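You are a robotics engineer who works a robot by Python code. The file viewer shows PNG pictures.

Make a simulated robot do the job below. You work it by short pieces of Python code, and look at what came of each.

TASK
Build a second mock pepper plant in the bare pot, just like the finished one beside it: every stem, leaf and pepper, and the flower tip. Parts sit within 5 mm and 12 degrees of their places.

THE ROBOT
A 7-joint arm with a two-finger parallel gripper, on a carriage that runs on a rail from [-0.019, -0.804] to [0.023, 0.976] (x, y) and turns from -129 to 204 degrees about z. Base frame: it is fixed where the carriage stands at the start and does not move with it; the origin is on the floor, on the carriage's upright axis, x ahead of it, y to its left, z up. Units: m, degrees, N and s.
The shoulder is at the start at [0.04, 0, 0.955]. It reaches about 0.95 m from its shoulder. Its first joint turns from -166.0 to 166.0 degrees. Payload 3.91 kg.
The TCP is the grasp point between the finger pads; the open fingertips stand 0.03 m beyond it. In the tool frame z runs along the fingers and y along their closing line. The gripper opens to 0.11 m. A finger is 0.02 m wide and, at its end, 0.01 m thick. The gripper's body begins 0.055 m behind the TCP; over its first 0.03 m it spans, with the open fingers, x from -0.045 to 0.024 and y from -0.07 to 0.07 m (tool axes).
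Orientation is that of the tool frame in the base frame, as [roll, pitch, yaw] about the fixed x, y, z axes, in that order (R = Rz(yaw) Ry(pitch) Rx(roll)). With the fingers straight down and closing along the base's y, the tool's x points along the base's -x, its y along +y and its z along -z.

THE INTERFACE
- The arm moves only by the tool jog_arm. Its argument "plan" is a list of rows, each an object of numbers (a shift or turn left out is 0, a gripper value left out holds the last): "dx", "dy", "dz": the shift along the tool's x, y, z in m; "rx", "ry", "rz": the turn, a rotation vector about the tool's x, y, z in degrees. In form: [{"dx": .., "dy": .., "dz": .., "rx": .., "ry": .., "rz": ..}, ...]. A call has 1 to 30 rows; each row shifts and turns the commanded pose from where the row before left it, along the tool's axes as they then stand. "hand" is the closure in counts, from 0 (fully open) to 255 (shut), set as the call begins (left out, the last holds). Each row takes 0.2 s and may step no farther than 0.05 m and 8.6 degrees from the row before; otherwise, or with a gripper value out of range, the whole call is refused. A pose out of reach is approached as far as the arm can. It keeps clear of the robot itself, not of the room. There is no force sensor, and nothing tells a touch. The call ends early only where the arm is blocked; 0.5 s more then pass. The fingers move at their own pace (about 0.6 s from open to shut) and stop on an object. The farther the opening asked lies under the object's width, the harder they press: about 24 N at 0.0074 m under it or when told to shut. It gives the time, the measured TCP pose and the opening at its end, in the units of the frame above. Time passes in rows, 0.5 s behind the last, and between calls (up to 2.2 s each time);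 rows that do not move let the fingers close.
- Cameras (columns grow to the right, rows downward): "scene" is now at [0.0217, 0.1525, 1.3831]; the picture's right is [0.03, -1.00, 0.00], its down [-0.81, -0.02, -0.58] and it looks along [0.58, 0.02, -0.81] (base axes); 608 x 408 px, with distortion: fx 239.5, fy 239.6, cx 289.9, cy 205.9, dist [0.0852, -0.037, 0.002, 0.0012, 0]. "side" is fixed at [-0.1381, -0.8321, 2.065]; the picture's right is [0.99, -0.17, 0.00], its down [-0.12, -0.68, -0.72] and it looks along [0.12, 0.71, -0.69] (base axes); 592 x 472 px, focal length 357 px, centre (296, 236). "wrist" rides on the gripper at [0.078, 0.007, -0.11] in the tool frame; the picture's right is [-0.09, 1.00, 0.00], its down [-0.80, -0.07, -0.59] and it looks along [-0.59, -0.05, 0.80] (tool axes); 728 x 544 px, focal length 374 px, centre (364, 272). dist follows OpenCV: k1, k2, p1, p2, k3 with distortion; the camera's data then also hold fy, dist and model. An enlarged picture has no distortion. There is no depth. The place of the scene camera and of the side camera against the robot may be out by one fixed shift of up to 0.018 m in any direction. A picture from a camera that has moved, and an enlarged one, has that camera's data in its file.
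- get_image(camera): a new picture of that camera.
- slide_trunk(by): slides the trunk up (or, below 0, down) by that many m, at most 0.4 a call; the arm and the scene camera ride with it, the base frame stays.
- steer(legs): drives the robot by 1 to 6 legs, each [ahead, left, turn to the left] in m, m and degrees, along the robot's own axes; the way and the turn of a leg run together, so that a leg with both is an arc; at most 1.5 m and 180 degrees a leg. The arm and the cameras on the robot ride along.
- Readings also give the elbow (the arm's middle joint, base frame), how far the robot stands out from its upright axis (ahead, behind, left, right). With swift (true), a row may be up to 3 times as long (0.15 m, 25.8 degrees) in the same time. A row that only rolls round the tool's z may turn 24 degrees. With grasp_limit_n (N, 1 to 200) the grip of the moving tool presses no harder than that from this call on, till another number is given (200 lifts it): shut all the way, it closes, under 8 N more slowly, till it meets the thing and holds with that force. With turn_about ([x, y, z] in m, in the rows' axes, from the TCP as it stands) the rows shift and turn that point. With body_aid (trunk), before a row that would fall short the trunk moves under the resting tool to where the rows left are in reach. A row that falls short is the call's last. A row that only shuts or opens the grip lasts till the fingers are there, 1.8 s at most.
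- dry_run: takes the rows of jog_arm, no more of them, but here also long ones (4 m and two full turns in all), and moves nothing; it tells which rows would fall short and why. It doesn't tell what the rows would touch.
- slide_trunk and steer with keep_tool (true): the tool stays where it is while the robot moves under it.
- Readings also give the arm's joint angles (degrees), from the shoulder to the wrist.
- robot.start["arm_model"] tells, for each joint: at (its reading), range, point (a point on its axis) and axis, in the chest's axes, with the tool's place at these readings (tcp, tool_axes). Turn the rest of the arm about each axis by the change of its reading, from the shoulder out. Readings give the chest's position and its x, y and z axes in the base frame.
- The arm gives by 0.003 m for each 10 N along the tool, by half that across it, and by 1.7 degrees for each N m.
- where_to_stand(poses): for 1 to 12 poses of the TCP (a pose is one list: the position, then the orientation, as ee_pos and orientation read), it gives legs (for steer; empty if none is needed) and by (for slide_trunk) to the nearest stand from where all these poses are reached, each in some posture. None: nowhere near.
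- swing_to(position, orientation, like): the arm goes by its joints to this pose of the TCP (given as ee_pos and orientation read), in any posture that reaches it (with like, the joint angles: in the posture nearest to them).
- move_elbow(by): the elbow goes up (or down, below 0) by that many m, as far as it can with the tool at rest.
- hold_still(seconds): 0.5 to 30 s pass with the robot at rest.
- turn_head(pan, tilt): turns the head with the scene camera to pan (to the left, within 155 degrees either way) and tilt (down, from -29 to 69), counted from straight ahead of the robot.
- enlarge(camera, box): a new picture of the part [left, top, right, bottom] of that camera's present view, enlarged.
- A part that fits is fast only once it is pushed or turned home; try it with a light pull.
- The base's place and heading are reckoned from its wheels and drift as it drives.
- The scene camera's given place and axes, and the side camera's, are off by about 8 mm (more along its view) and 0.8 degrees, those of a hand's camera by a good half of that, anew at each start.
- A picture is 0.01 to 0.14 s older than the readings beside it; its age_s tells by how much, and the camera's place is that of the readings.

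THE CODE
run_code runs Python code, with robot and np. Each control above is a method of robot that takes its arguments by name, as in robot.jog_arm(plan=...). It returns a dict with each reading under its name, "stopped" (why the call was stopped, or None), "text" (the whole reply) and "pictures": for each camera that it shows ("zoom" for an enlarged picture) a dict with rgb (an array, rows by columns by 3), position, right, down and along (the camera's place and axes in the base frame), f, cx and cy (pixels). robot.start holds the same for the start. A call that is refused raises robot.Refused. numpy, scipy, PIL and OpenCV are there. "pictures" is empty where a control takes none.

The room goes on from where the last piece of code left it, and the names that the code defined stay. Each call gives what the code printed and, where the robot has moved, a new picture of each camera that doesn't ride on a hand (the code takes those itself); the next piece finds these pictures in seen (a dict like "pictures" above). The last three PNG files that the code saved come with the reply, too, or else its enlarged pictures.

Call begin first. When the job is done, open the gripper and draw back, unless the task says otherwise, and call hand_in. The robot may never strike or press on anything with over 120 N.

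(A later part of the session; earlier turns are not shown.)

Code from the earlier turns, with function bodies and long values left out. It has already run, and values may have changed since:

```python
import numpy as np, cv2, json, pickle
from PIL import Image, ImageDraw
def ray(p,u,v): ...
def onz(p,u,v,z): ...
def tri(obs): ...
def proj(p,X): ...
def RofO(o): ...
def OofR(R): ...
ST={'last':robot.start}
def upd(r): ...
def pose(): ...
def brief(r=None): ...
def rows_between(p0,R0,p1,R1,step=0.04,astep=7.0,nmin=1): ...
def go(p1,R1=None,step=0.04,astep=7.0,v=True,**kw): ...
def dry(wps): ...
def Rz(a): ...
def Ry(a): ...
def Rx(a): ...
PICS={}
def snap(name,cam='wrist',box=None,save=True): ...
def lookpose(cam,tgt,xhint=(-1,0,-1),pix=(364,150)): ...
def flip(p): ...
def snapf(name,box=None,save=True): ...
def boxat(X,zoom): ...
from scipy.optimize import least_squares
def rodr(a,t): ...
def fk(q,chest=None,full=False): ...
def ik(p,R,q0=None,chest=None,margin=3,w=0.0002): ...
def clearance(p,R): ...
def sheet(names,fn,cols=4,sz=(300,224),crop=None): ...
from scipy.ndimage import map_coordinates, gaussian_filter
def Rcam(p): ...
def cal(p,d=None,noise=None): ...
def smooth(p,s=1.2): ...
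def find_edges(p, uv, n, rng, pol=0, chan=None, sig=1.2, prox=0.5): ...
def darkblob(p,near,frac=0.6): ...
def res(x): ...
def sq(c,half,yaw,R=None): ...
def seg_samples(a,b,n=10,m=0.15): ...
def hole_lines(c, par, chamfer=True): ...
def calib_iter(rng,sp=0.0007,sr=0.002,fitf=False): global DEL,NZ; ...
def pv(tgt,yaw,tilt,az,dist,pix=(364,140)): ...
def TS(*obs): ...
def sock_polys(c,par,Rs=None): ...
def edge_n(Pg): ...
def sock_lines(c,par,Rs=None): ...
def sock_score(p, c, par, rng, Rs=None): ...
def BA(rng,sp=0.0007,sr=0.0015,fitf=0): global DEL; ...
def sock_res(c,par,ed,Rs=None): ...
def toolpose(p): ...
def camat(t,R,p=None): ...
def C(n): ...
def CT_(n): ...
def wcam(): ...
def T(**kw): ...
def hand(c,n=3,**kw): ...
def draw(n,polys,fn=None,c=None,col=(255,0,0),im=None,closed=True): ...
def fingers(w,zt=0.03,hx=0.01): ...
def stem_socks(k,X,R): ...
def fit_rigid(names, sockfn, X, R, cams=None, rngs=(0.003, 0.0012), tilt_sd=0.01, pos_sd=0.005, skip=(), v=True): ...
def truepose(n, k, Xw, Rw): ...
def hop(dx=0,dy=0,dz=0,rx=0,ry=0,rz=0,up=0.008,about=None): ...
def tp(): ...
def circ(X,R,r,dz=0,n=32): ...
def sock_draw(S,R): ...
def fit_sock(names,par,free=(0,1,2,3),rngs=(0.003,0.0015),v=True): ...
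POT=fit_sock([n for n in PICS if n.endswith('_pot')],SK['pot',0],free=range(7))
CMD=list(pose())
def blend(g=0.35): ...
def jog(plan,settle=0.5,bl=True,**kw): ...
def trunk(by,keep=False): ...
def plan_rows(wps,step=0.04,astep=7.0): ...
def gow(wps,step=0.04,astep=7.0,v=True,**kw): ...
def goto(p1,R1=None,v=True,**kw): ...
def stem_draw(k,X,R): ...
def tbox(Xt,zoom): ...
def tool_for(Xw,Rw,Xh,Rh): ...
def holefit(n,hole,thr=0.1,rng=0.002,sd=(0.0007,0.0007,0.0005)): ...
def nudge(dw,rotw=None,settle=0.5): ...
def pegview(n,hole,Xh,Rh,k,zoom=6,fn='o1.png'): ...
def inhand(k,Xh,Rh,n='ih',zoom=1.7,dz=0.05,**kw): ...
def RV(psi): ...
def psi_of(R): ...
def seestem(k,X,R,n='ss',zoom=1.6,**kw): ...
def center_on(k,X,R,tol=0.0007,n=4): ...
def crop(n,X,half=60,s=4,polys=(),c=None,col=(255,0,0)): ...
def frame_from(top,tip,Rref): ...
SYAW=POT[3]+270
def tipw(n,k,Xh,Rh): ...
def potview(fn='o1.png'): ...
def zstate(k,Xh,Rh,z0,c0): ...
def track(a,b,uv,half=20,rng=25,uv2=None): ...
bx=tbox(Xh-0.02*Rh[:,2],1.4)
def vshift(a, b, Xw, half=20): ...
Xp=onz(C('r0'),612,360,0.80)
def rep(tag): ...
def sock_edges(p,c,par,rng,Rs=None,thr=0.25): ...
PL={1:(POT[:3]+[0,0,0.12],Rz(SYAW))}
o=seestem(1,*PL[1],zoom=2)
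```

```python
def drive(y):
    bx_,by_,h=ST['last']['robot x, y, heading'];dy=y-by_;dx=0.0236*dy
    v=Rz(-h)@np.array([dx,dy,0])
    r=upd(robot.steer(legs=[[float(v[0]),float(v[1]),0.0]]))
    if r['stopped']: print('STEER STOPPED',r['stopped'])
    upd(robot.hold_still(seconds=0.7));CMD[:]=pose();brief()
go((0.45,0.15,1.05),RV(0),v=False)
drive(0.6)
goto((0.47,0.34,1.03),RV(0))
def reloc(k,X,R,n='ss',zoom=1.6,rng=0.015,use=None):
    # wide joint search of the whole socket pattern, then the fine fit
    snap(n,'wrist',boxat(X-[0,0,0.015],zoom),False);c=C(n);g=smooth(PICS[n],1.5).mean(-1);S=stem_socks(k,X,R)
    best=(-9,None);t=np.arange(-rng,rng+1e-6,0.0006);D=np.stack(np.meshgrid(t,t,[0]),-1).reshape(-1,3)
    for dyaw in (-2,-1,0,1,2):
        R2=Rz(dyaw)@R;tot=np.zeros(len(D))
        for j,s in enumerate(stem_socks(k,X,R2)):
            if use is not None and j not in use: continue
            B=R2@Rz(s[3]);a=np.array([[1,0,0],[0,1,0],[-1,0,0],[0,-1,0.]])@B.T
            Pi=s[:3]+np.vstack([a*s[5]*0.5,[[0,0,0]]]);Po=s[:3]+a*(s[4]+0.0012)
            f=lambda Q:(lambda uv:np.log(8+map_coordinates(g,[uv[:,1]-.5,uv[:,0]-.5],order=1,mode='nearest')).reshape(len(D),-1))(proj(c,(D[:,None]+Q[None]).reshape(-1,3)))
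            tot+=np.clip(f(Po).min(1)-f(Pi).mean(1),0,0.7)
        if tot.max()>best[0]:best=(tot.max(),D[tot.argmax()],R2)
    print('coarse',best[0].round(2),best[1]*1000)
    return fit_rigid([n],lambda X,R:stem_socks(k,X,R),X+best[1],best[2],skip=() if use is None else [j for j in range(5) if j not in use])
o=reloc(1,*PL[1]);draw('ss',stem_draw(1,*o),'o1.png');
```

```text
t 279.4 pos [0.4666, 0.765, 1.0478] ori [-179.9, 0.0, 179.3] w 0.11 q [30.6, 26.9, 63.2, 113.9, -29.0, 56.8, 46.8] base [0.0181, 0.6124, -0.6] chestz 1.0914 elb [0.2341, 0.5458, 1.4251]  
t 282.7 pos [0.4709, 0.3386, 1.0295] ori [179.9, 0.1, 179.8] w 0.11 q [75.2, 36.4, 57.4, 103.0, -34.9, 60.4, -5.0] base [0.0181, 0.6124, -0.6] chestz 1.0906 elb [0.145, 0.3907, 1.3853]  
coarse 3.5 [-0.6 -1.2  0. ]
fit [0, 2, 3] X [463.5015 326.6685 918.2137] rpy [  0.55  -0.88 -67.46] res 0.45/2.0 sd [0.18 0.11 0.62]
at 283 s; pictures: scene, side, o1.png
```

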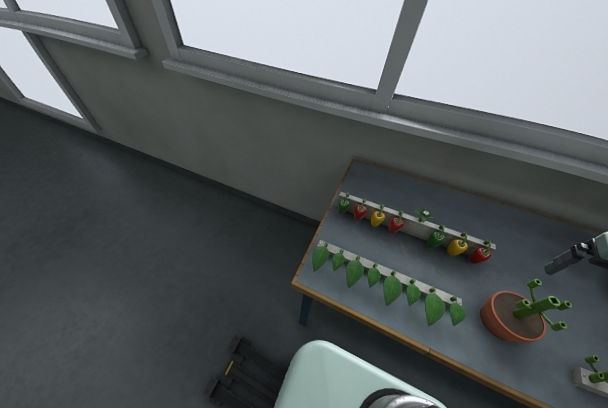

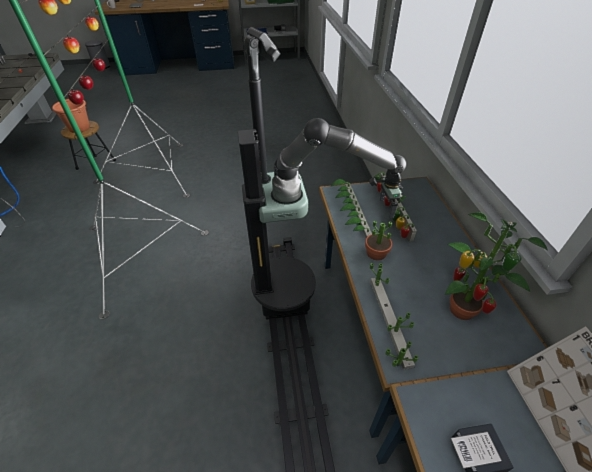

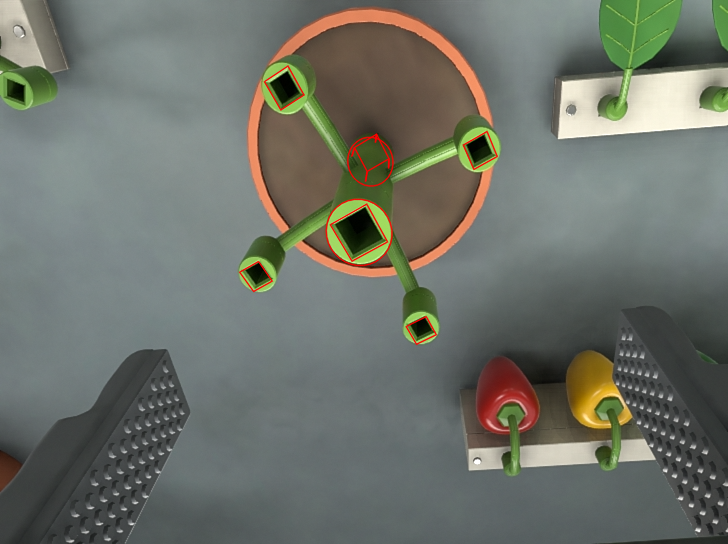

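```python
for i,(tg,a_) in enumerate([((0.62,0.50,0.80),(0,30,180,.36)),((0.62,0.66,0.80),(0,30,180,.36)),((0.62,0.82,0.80),(0,30,180,.36))]):
    ps=pv(tg,*a_,pix=(364,215));go(*ps)
    snapf('k%d'%i,save=False)
    snapf('k%dp'%i,boxat((0.69,tg[1],0.80),2.6),False)
    snapf('k%dl'%i,boxat((0.42,tg[1],0.77),1.3),False)
sheet(['k0p','k1p','k2p'],'o1.png',cols=2,sz=(728,544))
Image.fromarray(PICS['k1']['rgb']).save('o2.png')
```

```text
t 284.8 pos [0.5254, 0.4953, 1.0044] ori [177.4, 2.2, -179.9] w 0.11 q [58.6, 36.5, 57.6, 108.5, -34.9, 53.2, 14.2] base [0.0181, 0.6124, -0.6] chestz 1.0915 elb [0.2067, 0.4235, 1.3827]  
t 286.9 pos [0.5203, 0.66, 1.0049] ori [177.4, 2.2, -179.9] w 0.11 q [40.4, 33.3, 57.7, 112.7, -34.2, 50.3, 34.0] base [0.0181, 0.6124, -0.6] chestz 1.0903 elb [0.2463, 0.4913, 1.3958]  
t 288.8 pos [0.5206, 0.8195, 1.005] ori [177.4, 2.2, -179.9] w 0.11 q [16.9, 37.4, 54.7, 104.6, -36.4, 53.9, 52.5] base [0.0181, 0.6124, -0.6] chestz 1.0904 elb [0.2991, 0.5713, 1.3778]
at 289 s; pictures: scene, side, o1.png, o2.png
```

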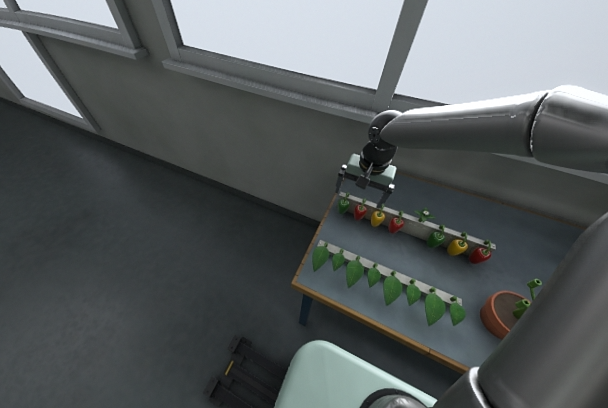

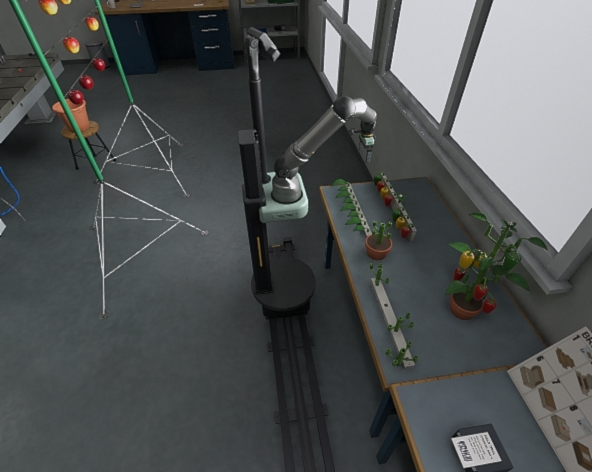

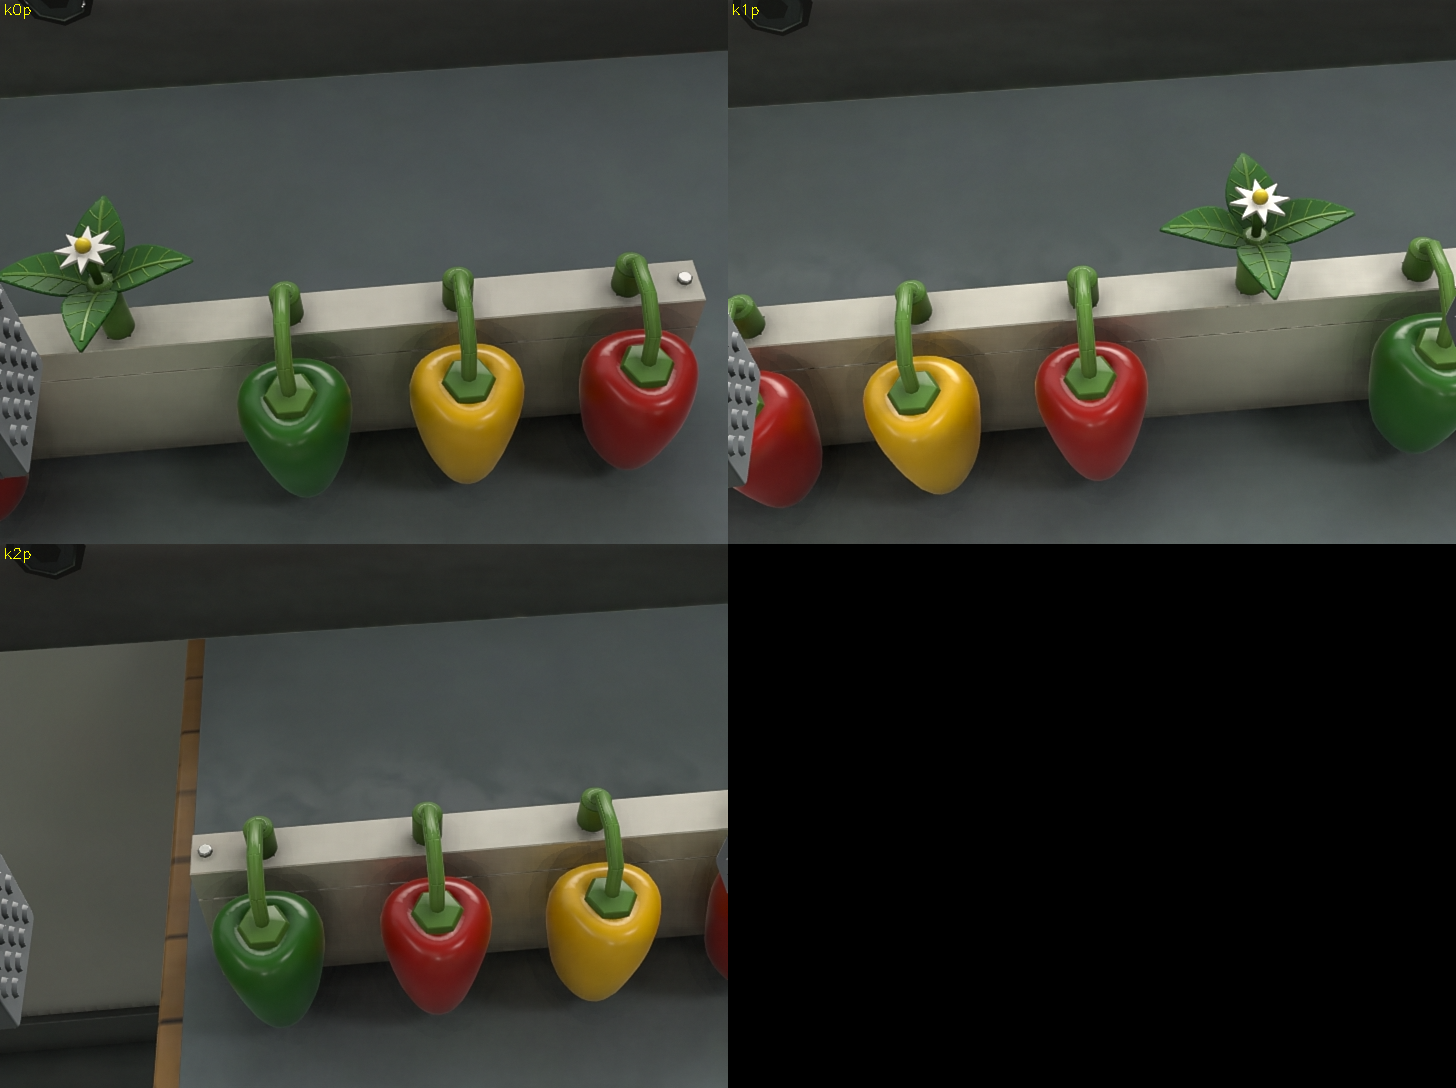

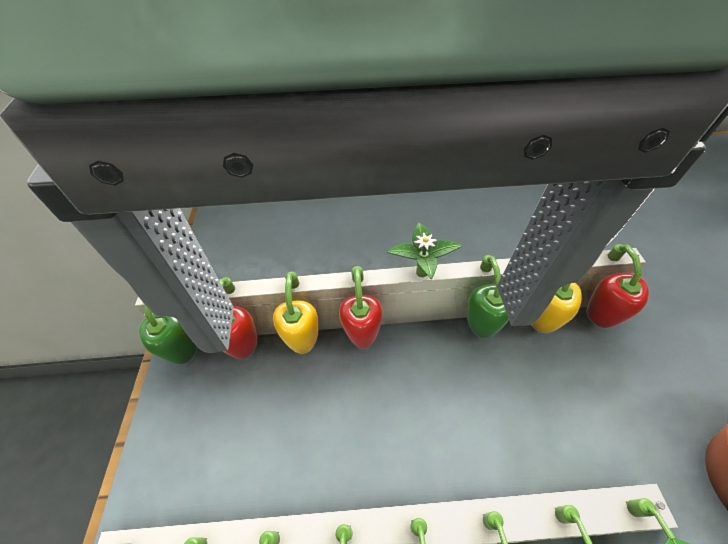

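```python
print('green3',T(k0p=(285,291),k1p=(694,247)));print('flower',T(k0p=(83,245),k1p=(532,197)));print('yellow6',T(k1p=(183,291),k2p=(596,253)))
for n,uv in (('k0p',(631,263)),('k0p',(458,277)),('k0p',(285,291)),('k1p',(354,275)),('k1p',(183,291)),('k2p',(427,267)),('k2p',(259,281))): print(onz(C(n),*uv,0.826))
for uv in ((640,507),(567,514),(492,520),(418,526),(343,533),(269,540)): print(onz(C('k1'),*uv,0.768))
wp=[((0.50,0.70,1.0),RV(90)),((0.46,0.66,0.95),RV(180))]
dry(wp)
```

```text
green3 (array([0.6753, 0.5315, 0.812 ]), array([0.0001, 0.0001]))
flower (array([0.6757, 0.5981, 0.8495]), array([0.0001, 0.0001]))
yellow6 (array([0.6767, 0.7304, 0.815 ]), array([0.0001, 0.0001]))
[0.6611 0.4033 0.826 ]
[0.6628 0.4667 0.826 ]
[0.6645 0.5301 0.826 ]
[0.6672 0.6644 0.826 ]
[0.6679 0.728  0.826 ]
[0.6693 0.7975 0.826 ]
[0.6708 0.8606 0.826 ]
[0.4594 0.4722 0.768 ]
[0.4602 0.5272 0.768 ]
[0.4618 0.5834 0.768 ]
[0.4634 0.6388 0.768 ]
[0.4643 0.6949 0.768 ]
[0.4653 0.7501 0.768 ]
every row is in reach
at 289 s; pictures: scene, side
```

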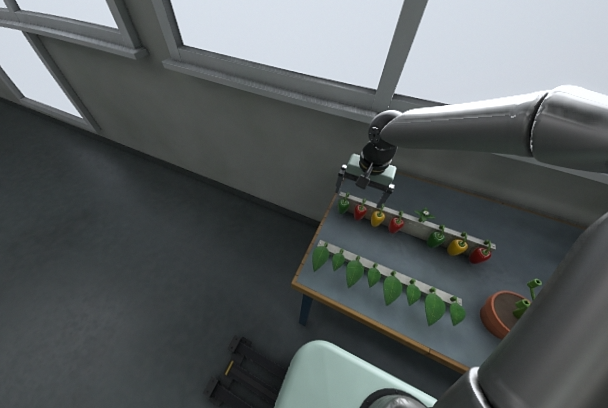

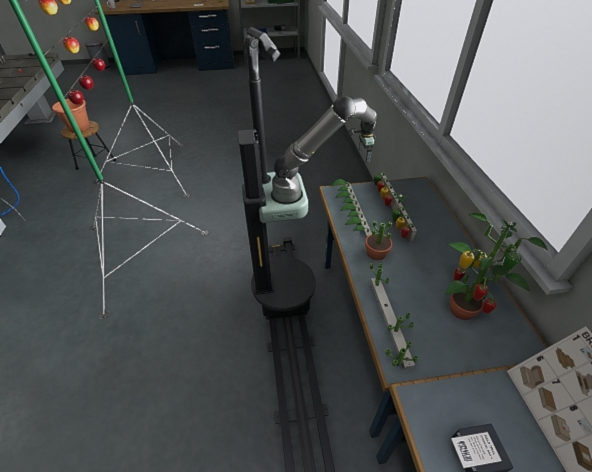

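```python
gow(wp)
L4=np.array([0.463,0.6388,0.76])
for i,p in enumerate([(0.463,0.639,0.83),(0.52,0.60,0.84),(0.44,0.69,0.84)]):
    go(p,RV(180),step=0.03)
    snap('j%d'%i,'wrist',save=False)
    snap('j%dz'%i,'wrist',boxat(L4+[0,0,.003],6),i>0)
Image.fromarray(np.hstack([PICS['j0']['rgb'],PICS['j0z']['rgb']])).save('o1.png')
```

```text
t 295.0 pos [0.4597, 0.6596, 0.9502] ori [-180.0, 0.0, 0.2] w 0.11 q [53.7, 62.2, 84.2, 124.4, -69.1, 70.2, -115.0] base [0.0181, 0.6124, -0.6] chestz 1.0901 elb [0.2818, 0.3595, 1.2626]  
t 297.2 pos [0.4619, 0.6402, 0.8326] ori [-180.0, 0.0, 0.2] w 0.11 q [50.7, 71.0, 69.2, 124.6, -85.0, 62.5, -111.4] base [0.0181, 0.6124, -0.6] chestz 1.0896 elb [0.3093, 0.3553, 1.1981]  
t 298.9 pos [0.5218, 0.5993, 0.8387] ori [-180.0, 0.0, 0.2] w 0.11 q [51.8, 73.1, 69.6, 113.4, -81.4, 65.0, -123.9] base [0.0181, 0.6124, -0.6] chestz 1.0914 elb [0.3079, 0.3455, 1.1915]  
t 301.0 pos [0.4396, 0.691, 0.8409] ori [-180.0, 0.0, 0.2] w 0.11 q [44.6, 70.3, 70.5, 127.6, -85.1, 62.8, -102.3] base [0.0181, 0.6124, -0.6] chestz 1.0899 elb [0.3348, 0.3853, 1.2055]
at 301 s; pictures: scene, side, j1z.png, j2z.png, o1.png
```

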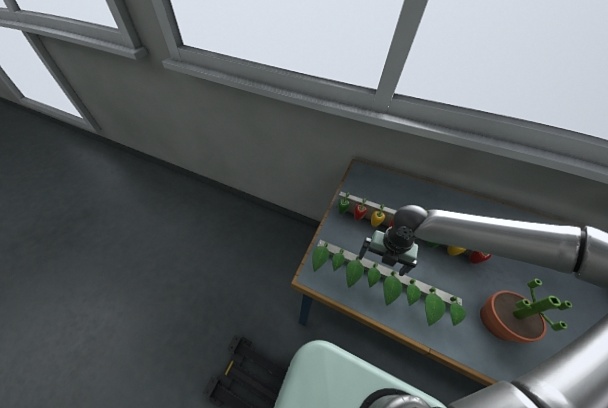

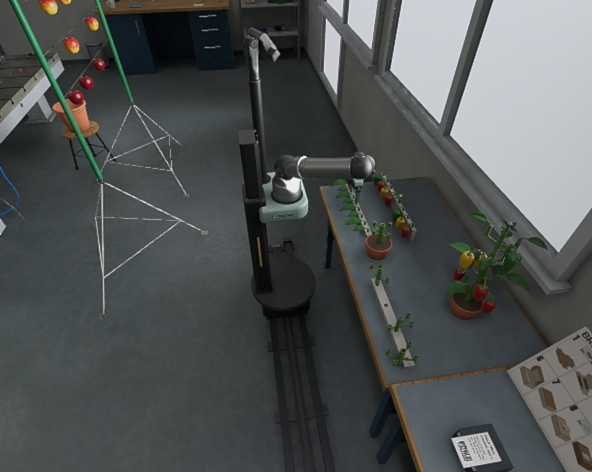

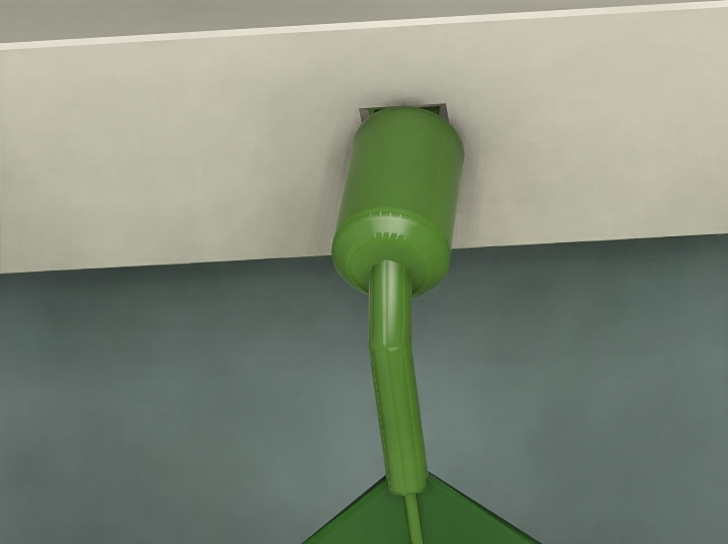

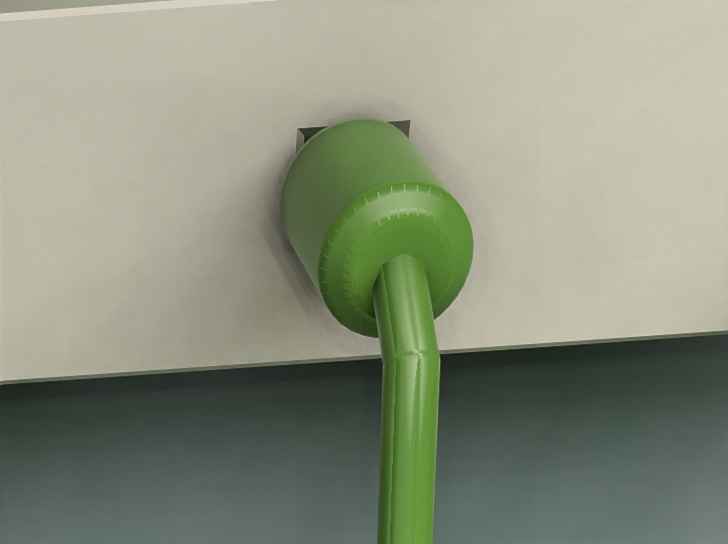

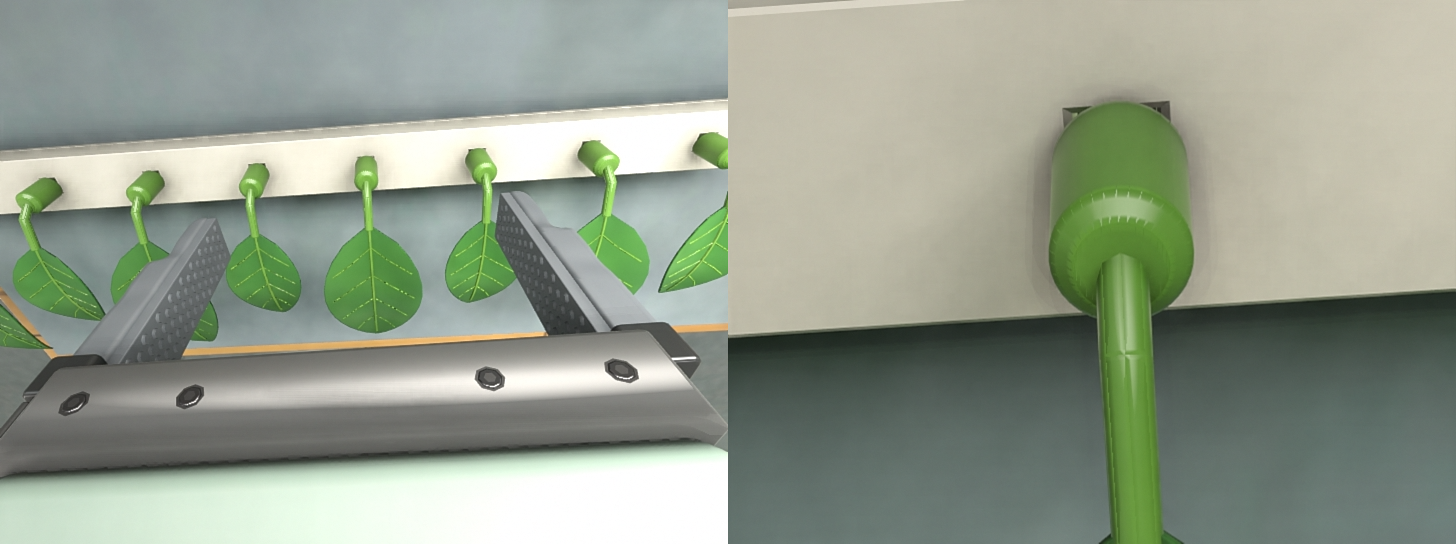

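```python
ca,e0=T(j0z=(334,108),j1z=(359,108),j2z=(297,129));cb,e1=T(j0z=(441,101),j1z=(446,103),j2z=(410,120));print(ca,cb,e0,e1,np.linalg.norm(ca-cb))
print('stalk root',T(j0z=(396,254),j1z=(390,261),j2z=(401,255)),'kink',T(j0z=(397,354),j1z=(391,348),j2z=(411,355)))
GREEN=np.array([-0.5,1.0,-0.5])
def cyl_feats(c,B,R,r,h0,h1,arc=True,n=6):
    # 3-D points and tangents on a cylinder's two silhouette lines and its near bottom arc
    a=R[:,2];v=c['position']-B;v=v-a*(v@a);D=np.linalg.norm(v);e1=v/D;e2=np.cross(a,e1);th=np.arccos(r/D);Pn=[];Tn=[];On=[]
    for s in(-1,1):
        o=np.cos(th)*e1+s*np.sin(th)*e2
        for h in np.linspace(h0,h1,n):Pn.append(B+r*o+h*a);Tn.append(a);On.append(o)
    if arc:
        for t in np.radians(np.linspace(-60,60,9)):
            o=np.cos(t)*e1+np.sin(t)*e2;Pn.append(B+(r-0.0002)*o);Tn.append(np.cross(a,o));On.append(o)
    return np.array(Pn),np.array(Tn),np.array(On)
def uvn(c,Pn,Tn,On):
    uv=proj(c,Pn);t=proj(c,Pn+1e-4*Tn)-uv;n=np.stack([t[:,1],-t[:,0]],1);n/=np.linalg.norm(n,axis=1)[:,None]
    return uv,n*np.sign(((proj(c,Pn+1e-4*On)-uv)*n).sum(1))[:,None]
def fit_feats(names,cams,featfn,x0,sd,rngs=(0.002,0.0008,0.0004),chan=GREEN,pol=-1,thr=1.0,v=True,sig=1.5,noise=0.6):
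    x0=np.array(x0,float);sd=np.array(sd,float);x=x0.copy()
    for rng in rngs:
        E=[]
        for n,c in zip(names,cams):
            F=featfn(c,x);uv,nn=uvn(c,*F);px=rng*c['f']/((F[0].mean(0)-c['position'])@c['along'])
            e,st=find_edges(PICS[n],uv,nn,max(3,px),pol,chan,sig);E.append((c,e,st>thr))
        def res(x):
            out=[]
            for c,e,ok in E:
                uv,nn=uvn(c,*featfn(c,x));out.append(((e-uv)*nn).sum(1)[ok]/noise)
            return np.r_[np.concatenate(out),(x-x0)/sd]
        s=least_squares(res,x,x_scale=sd,loss='soft_l1',f_scale=2);x=s.x
    r=abs(s.fun[:-len(x)])*noise
    if v: print('x',x*1000,'n %d res %.2f/%.1f'%(len(r),np.median(r) if len(r) else -1,r.max() if len(r) else -1))
    return x,E
B0=(ca+cb)/2-[0.0047,0,0]
for n in('j0z','j1z','j2z'):
    x,E=fit_feats([n],[C(n)],lambda c,x:cyl_feats(c,x[:3],np.eye(3),x[3],0.003,0.015),np.r_[B0,0.006],[.002,.002,.00001,.001])
draw('j1z',[circ(x[:3],np.eye(3),x[3],h) for h in(0,0.018)],'o1.png')
upd(robot.move_elbow(by=0.15));brief()
```

```text
[0.4701 0.6412 0.7429] [0.47   0.6319 0.743 ] [0.0002 0.0001 0.0001] [0.0002 0.0001 0.0001] 0.009352020143379316
stalk root (array([0.4646, 0.6365, 0.7629]), array([0.0001, 0.0002, 0.0002])) kink (array([0.4589, 0.6368, 0.7696]), array([0.0002, 0.0004, 0.0003]))
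x [464.464  636.8423 742.9843   5.9484] n 21 res 0.29/1.7
x [464.1934 636.6476 742.9843   5.9295] n 21 res 0.61/1.7
x [464.4851 636.5199 742.9843   6.0315] n 21 res 1.15/4.4
t 302.6 pos [0.441, 0.6905, 0.8405] ori [-179.9, 0.0, 0.1] w 0.11 q [20.5, 42.3, 36.9, 127.6, -57.3, 28.5, -118.2] base [0.0181, 0.6123, -0.6] chestz 1.0908 elb [0.3228, 0.5376, 1.3539]
at 303 s; pictures: scene, side, o1.png
```

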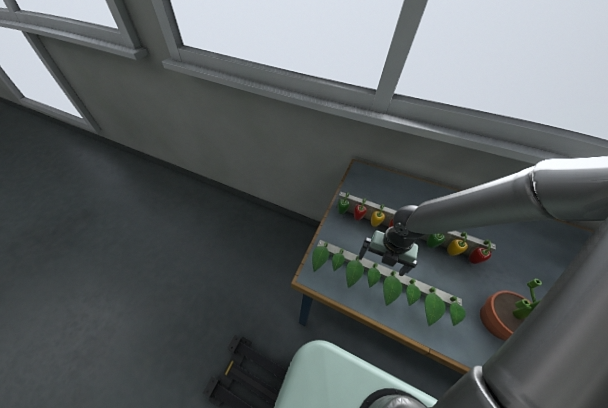

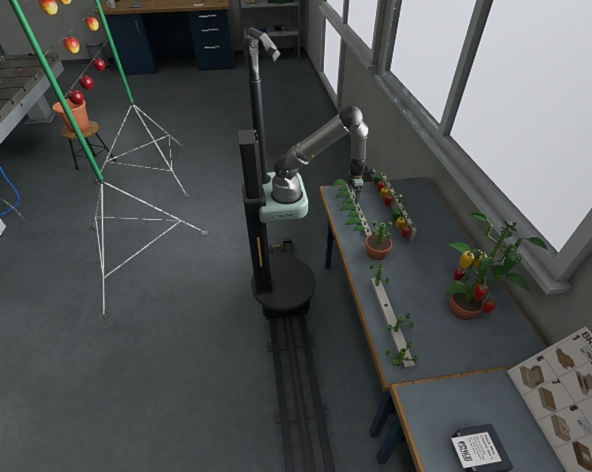

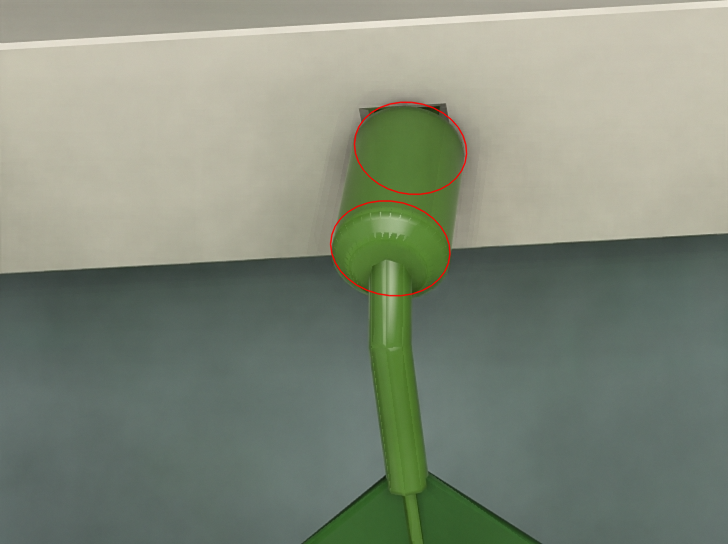

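```python
LEAFS={i:np.array([0.4650+0.021*0.055*(i-4),0.6366+0.055*(i-4),0.743]) for i in range(1,9)}
PEPS={i:np.array([0.6755+0.012*0.066*(i-4),0.5980+0.066*(i-4),0.797]) for i in range(1,9)}
def cyl_feats(c,B,R,r,h0,h1,arc=True,n=6):
    a=R[:,2];v=c['position']-B;v=v-a*(v@a);D=np.linalg.norm(v);e1=v/D;e2=np.cross(a,e1);th=np.arccos(r/D);Pn=[];Tn=[];On=[]
    for s in(-1,1):
        o=np.cos(th)*e1+s*np.sin(th)*e2
        for h in np.linspace(h0,h1,n):Pn.append(B+r*o+h*a);Tn.append(a);On.append(o)
    if arc:
        for t in np.radians(np.linspace(-50,50,9)):
            o=np.cos(t)*e1+np.sin(t)*e2;Pn.append(B+r*o+0.001*a);Tn.append(np.cross(a,o));On.append(o)
    return np.array(Pn),np.array(Tn),np.array(On)
def greenblob(n,B,r=0.006,h=0.016,rng=0.006):
    # coarse search: green inside the hub's outline, not green just outside its base
    c=C(n);g=smooth(PICS[n],2.0)@GREEN;Pn,Tn,On=cyl_feats(c,B,np.eye(3),r,0.002,h*0.6)
    t=np.arange(-rng,rng+1e-6,0.0004);D=np.stack(np.meshgrid(t,t,[0]),-1).reshape(-1,3)
    f=lambda Q:(lambda uv:map_coordinates(g,[uv[:,1]-.5,uv[:,0]-.5],order=1,mode='nearest').reshape(len(D),-1))(proj(c,(D[:,None]+Q[None]).reshape(-1,3)))
    sc=(f(Pn-0.0007*On)-f(Pn+0.0007*On)).mean(1);return B+D[sc.argmax()],sc.max()
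def seehub(B,h=0.016,r=0.006,v=False,n='hb'):
    snap(n,'wrist',boxat(B+[0,0,.006],6),False);B1,sc=greenblob(n,B,r,h)
    x,E=fit_feats([n],[C(n)],lambda c,x:cyl_feats(c,x,np.eye(3),r,0.003,h*0.7),B1,[.002,.002,.00001],rngs=(0.001,0.0005),v=v)
    return x,sc
GH=0.0325
def pick_above(B,h,psi=178.8,up=0.04,tol=0.00065,r=0.006):
    goto(B+[0,0,GH+up],RV(psi),v=False,step=0.03)
    for i in range(5):
        x,sc=seehub(B,h,r);t,Rt=toolpose(PICS['hb']);d=x-t;print('hub',(x*1000).round(1),'off',(d*1000).round(2),'sc %.0f'%sc)
        if max(abs(d[:2]))<tol or i==4:break
        nudge([d[0],d[1],0])
    return d
trunk(-0.08,keep=True);hand(208)
go(LEAFS[4]+[0,0,0.10],RV(178.8),v=False)
d=pick_above(LEAFS[4],0.02)
trunk(d[2]+GH);x,sc=seehub(LEAFS[4],0.02,v=True);t,Rt=toolpose(PICS['hb']);print(Rt.T@(x-t)*1000)
draw('hb',[circ(x,np.eye(3),0.006,h) for h in(0.001,0.018)],'o1.png');brief()
```

```text
hub [463.8 636.7 743. ] off [ -1.54  -1.34 -73.14] sc 35
hub [463.8 637.  743. ] off [ -0.02   0.35 -72.64] sc 34
x [464.1811 636.4363 742.9991] n 21 res 0.61/3.2
[ 0.2144 -0.4391 32.7417]
t 310.6 pos [0.4636, 0.6353, 0.7755] ori [-179.9, 0.0, -1.2] w 0.0208 q [34.5, 37.8, 45.1, 124.9, -47.0, 36.1, -134.4] base [0.0181, 0.6124, -0.6] chestz 0.9713 elb [0.2766, 0.4903, 1.2544]
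at 311 s; pictures: scene, side, o1.png
```

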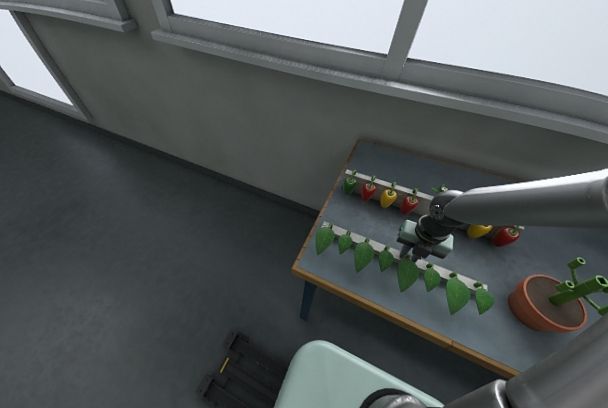

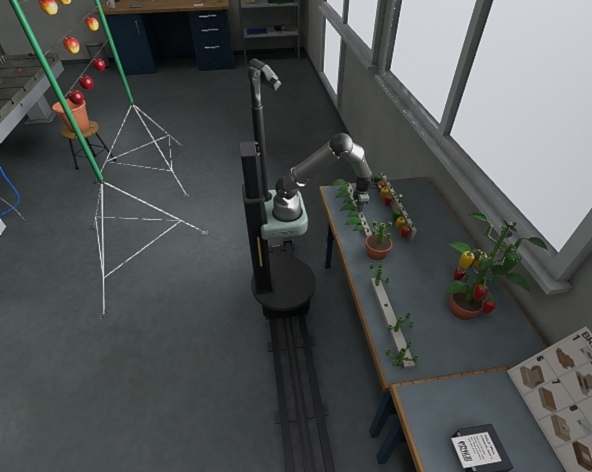

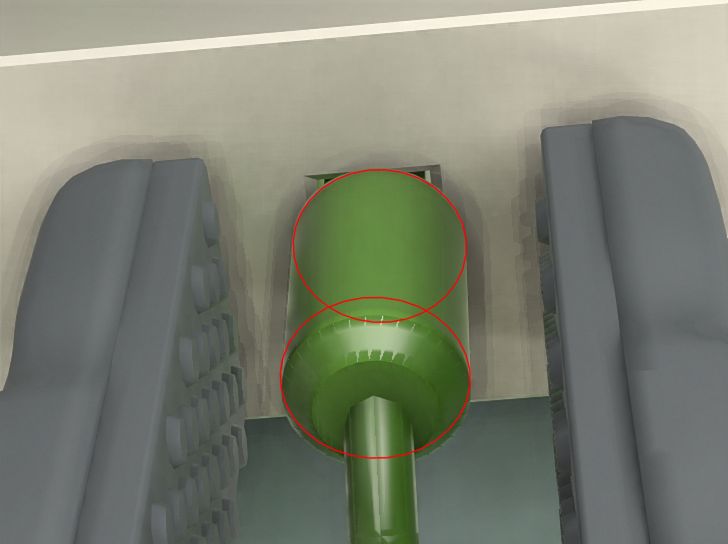

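```python
Bh=Rt.T@(x-t);HB=tbox([0,0,0.034],6);HB2=tbox([0,0,0.022],2.5)
snap('q0','wrist',HB2,False)
print(hand(255,n=8,grasp_limit_n=8),hand(255,n=3,grasp_limit_n=200))
snap('q1','wrist',HB2,False)
trunk(0.006);print(pose()[0]);trunk(0.012);print(pose()[0]);trunk(0.05);brief()
snap('q2','wrist',HB2,False);snap('q3','wrist',HB)
sheet(['q0','q1','q2'],'o1.png',cols=3,sz=(485,363))
def headzoom(X,n='h',zoom=6,save=True):
    p=snap('h0','scene',save=False);u,v=proj(p,np.array(X))[0];w=608/zoom/2;h=408/zoom/2
    u=min(max(u,w),608-w);v=min(max(v,h),408-h)
    return snap(n,'scene',[round(u-w),round(v-h),round(u+w),round(v+h)],save)
headzoom(pose()[0]-[0,0,0.03]);
```

```text
0.0112 0.0106
[0.4637 0.6356 0.7811]
[0.4639 0.6354 0.7932]
t 316.4 pos [0.4643, 0.6352, 0.8434] ori [-179.8, 0.0, -1.2] w 0.0106 q [34.6, 37.7, 45.1, 124.8, -46.9, 36.1, -134.6] base [0.0181, 0.6124, -0.6] chestz 1.0385 elb [0.2805, 0.49, 1.3254]
at 316 s; pictures: scene, side, q3.png, o1.png, h.png
```

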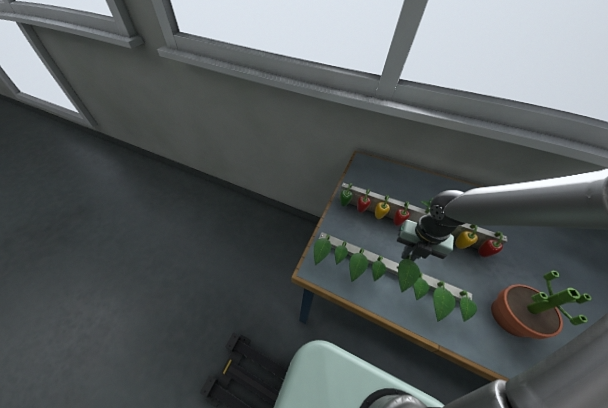

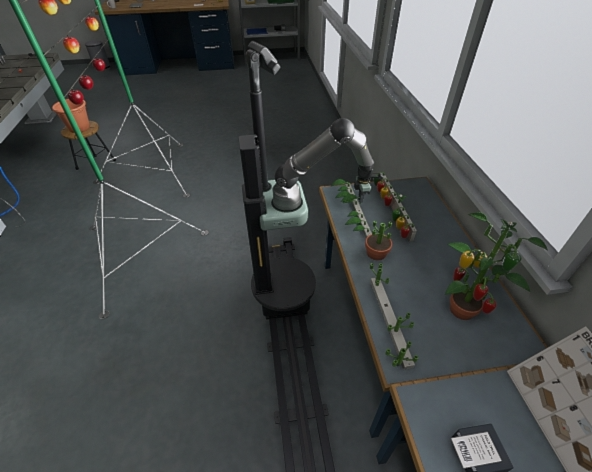

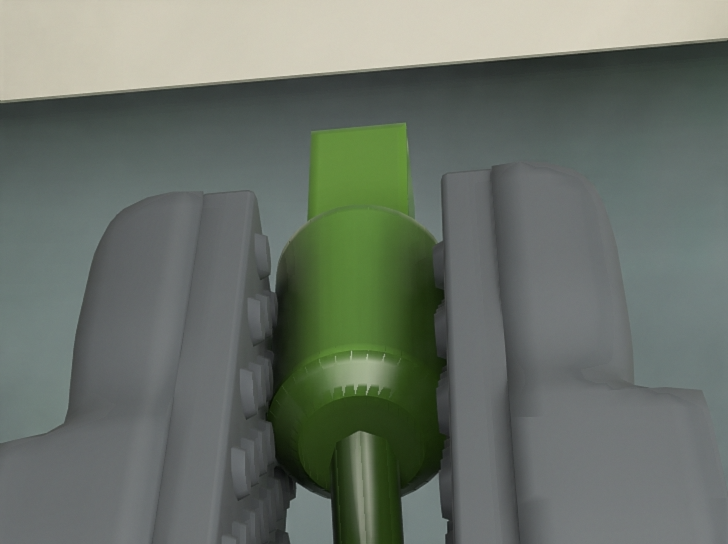

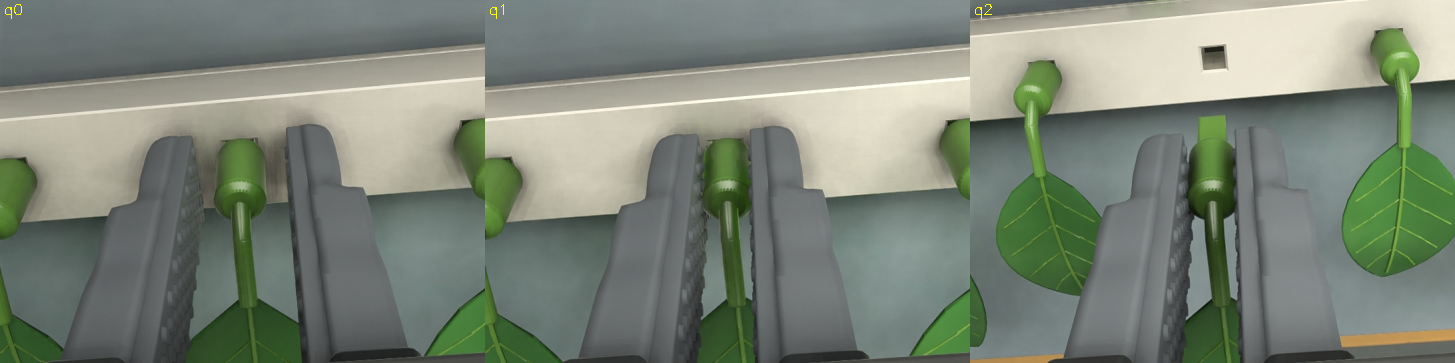

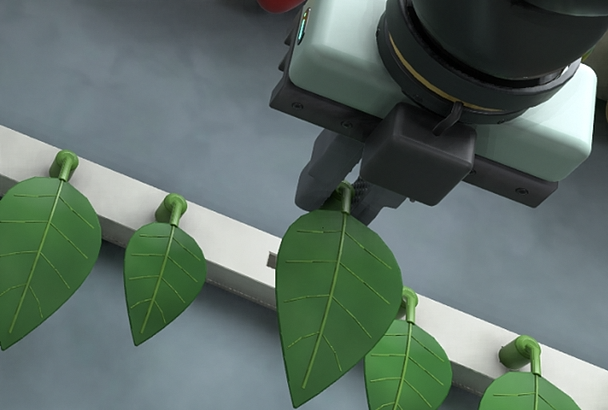

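```python
wp=[((0.44,0.66,1.05),RV(170)),((0.40,0.72,1.25),RV(90))]
dry(wp);gow(wp,step=0.03,astep=6)
upd(robot.turn_head(pan=0,tilt=35))
p=headzoom(pose()[0]-[0,0,0.03]+[0,0.02,0]);print(p['position'],p['f'])
snap('q4','wrist',HB,False);print(track('q3','q4',(360,380),40))
```

```text
every row is in reach
t 321.8 pos [0.3991, 0.7205, 1.2513] ori [-179.8, -0.2, -89.9] w 0.0106 q [71.3, -23.3, 64.6, 96.2, 20.8, 93.9, -97.5] base [0.0181, 0.6124, -0.6] chestz 1.0388 elb [0.0446, 0.7549, 1.3928]  
[0.0596 0.7651 1.502 ] 1447.4
(array([-6.8076,  2.3826]), np.float32(0.7088834))
at 323 s; pictures: scene, side, h.png
```

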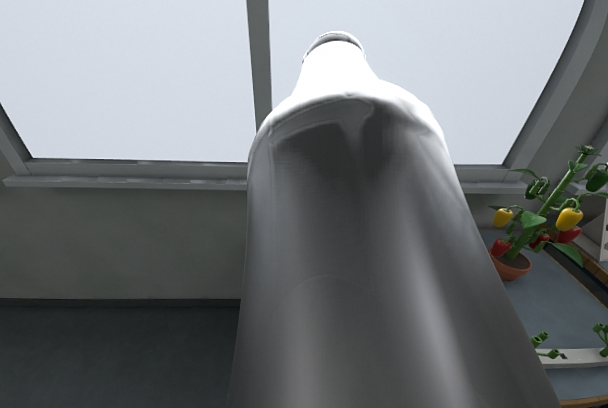

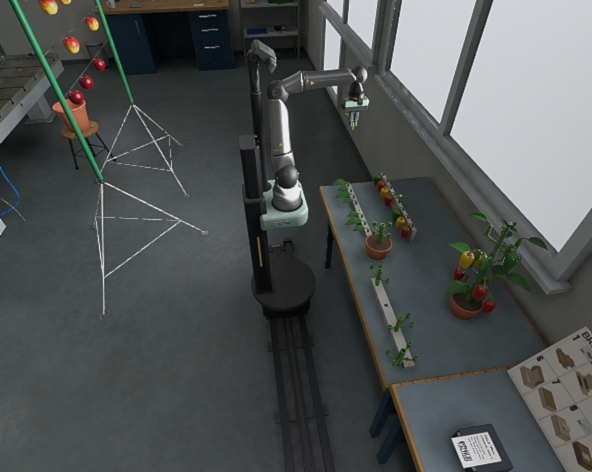

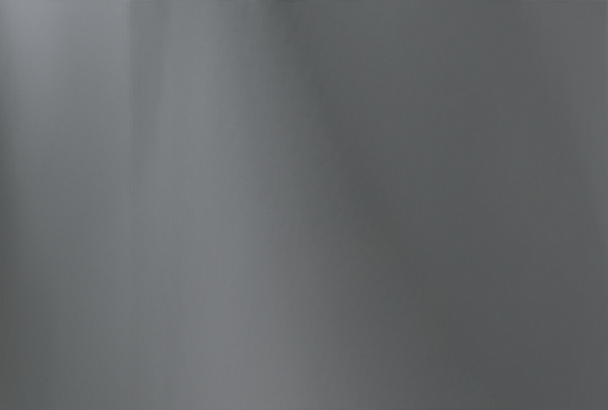

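```python
go((0.42,0.50,1.22),RV(55),step=0.03)
upd(robot.turn_head(pan=-30,tilt=35))
p=headzoom(pose()[0]-[0,0,0.03]+[0.01,0.02,0]);print(p['position'],p['f'])
snap('q4','wrist',HB)
```

```text
t 325.8 pos [0.4214, 0.5032, 1.2186] ori [179.9, 0.2, -125.4] w 0.0106 q [96.4, -9.7, 70.6, 98.1, 9.3, 85.3, -82.0] base [0.0181, 0.6124, -0.6] chestz 1.0385 elb [0.0962, 0.6627, 1.4174]  
[0.0443 0.7096 1.5017] 1433.2
at 327 s; pictures: scene, side, h.png, q4.png
```

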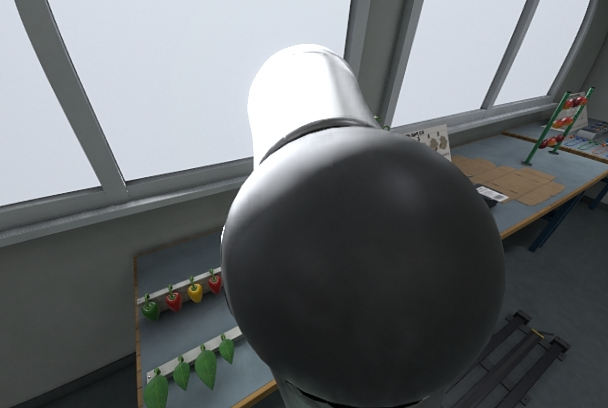

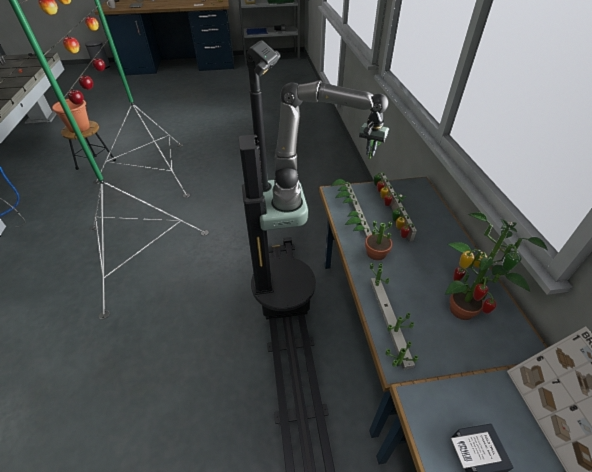

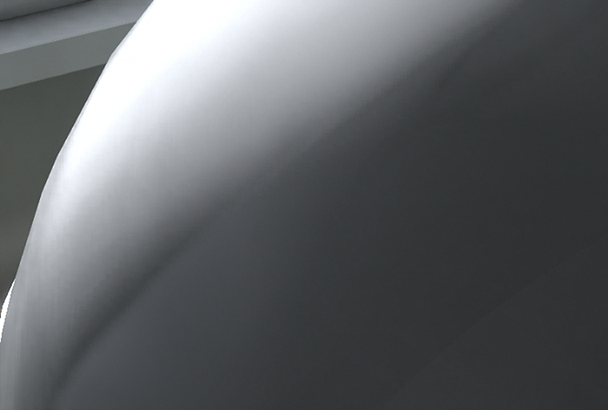

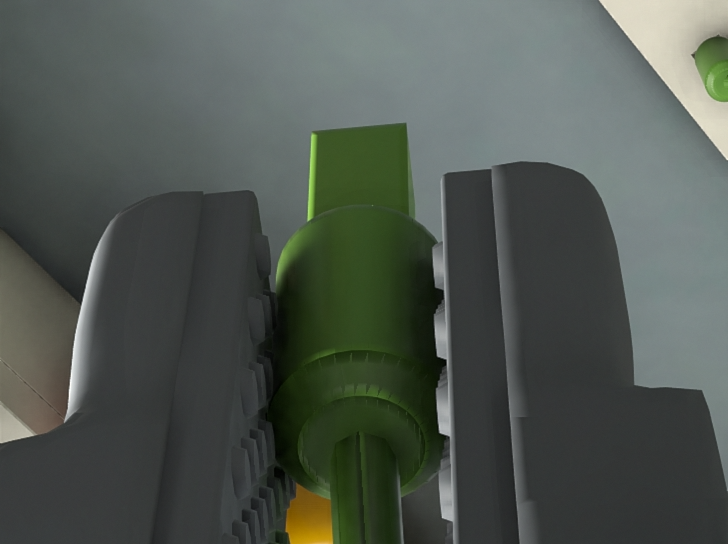

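```python
go((0.50,0.85,1.20),RV(100),step=0.03)
upd(robot.move_elbow(by=-0.06));brief()
upd(robot.turn_head(pan=10,tilt=35))
p=headzoom(pose()[0]-[0,0,0.03]+[0.0,0.03,0]);print(p['position'],p['f'])
```

```text
t 330.7 pos [0.4994, 0.8429, 1.1994] ori [-179.6, 0.2, -80.3] w 0.0106 q [106.1, -27.6, 110.7, 79.5, 25.9, 89.8, -93.2] base [0.0181, 0.6124, -0.6] chestz 1.0386 elb [0.1388, 0.7849, 1.3713]  
t 332.0 pos [0.5002, 0.8444, 1.1991] ori [179.9, 0.0, -80.2] w 0.0106 q [102.4, -44.9, 85.7, 79.1, 45.6, 100.8, -107.8] base [0.0181, 0.6124, -0.6] chestz 1.0385 elb [0.1502, 0.8656, 1.3103]  
[0.0581 0.7844 1.5018] 1445.7
at 333 s; pictures: scene, side, h.png
```

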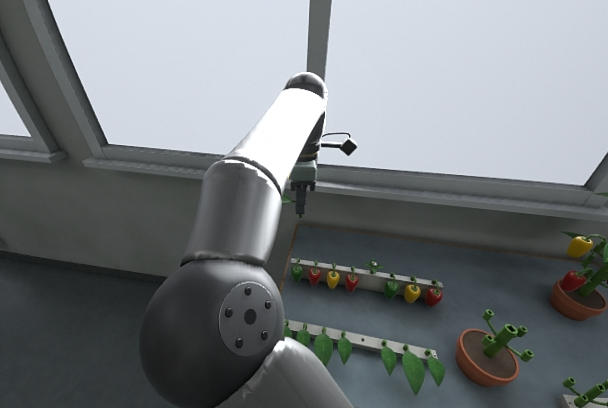

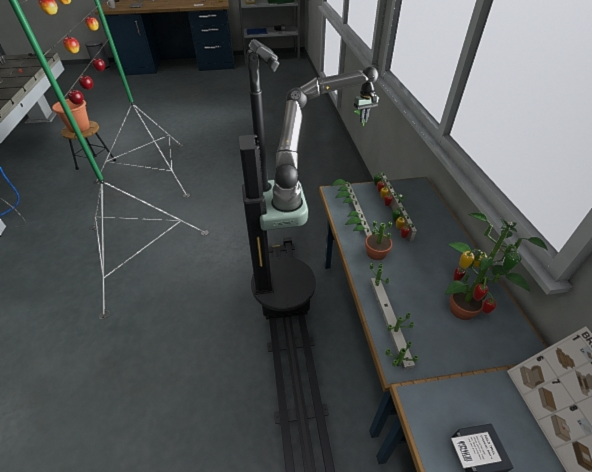

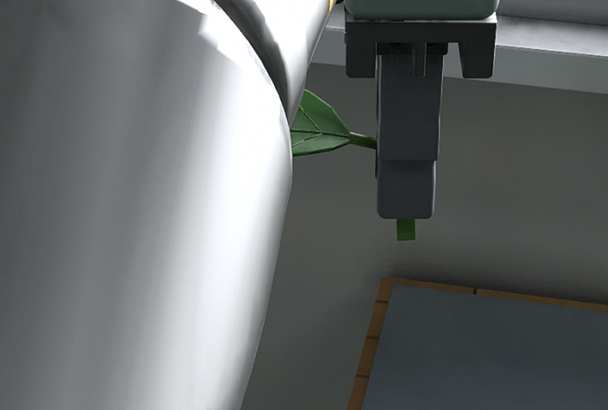

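```python
t,R=pose();ch=dict(PICS['h'])
fin=[np.array([[.01,s*0.0155,.03],[-.01,s*0.0155,.03],[-.01,s*0.0155,0],[.01,s*0.0155,0]])@R.T+t for s in(1,)]
print(R[:,1],proj(ch,fin[0]))
im=cv2.resize(PICS['h']['rgb'][150:260,350:460],None,fx=6,fy=6,interpolation=cv2.INTER_CUBIC);im=np.clip(im*1.8,0,255).astype(np.uint8)
Image.fromarray(im).save('o1.png')
c=CT_('q3')
for L in (0.014,0.016,0.018):
    z=0.0327+L;a_,b_=onz(c,311,131,z),onz(c,407,123,z);print(L,a_*1000,b_*1000,np.linalg.norm(a_-b_)*1000)
g=proj(ch,[t+R@[0,0,0.03],t+R@[0,0,0.04],t+R@[0.01,0,0.03],t+R@[0,0.01,0.03]]);print(g-g[0])
```

```text
[-0.9854 -0.1702  0.0017] [[406.8585 237.4646]
 [353.6301 237.6844]
 [353.8614 172.291 ]
 [408.8248 172.0706]]
0.014 [ 5.1573 -3.4606 46.7   ] [ 5.1211  3.6128 46.7   ] 7.073508799206213
0.016 [ 4.2278 -3.6346 48.7   ] [ 4.1911  3.5325 48.7   ] 7.167204390216986
0.018 [ 3.2983 -3.8087 50.7   ] [ 3.2611  3.4521 50.7   ] 7.260899981227759
[[ 0.      0.    ]
 [-0.3324 20.6675]
 [26.0041 -0.1062]
 [ 0.6739 15.7552]]
at 333 s; pictures: o1.png
```

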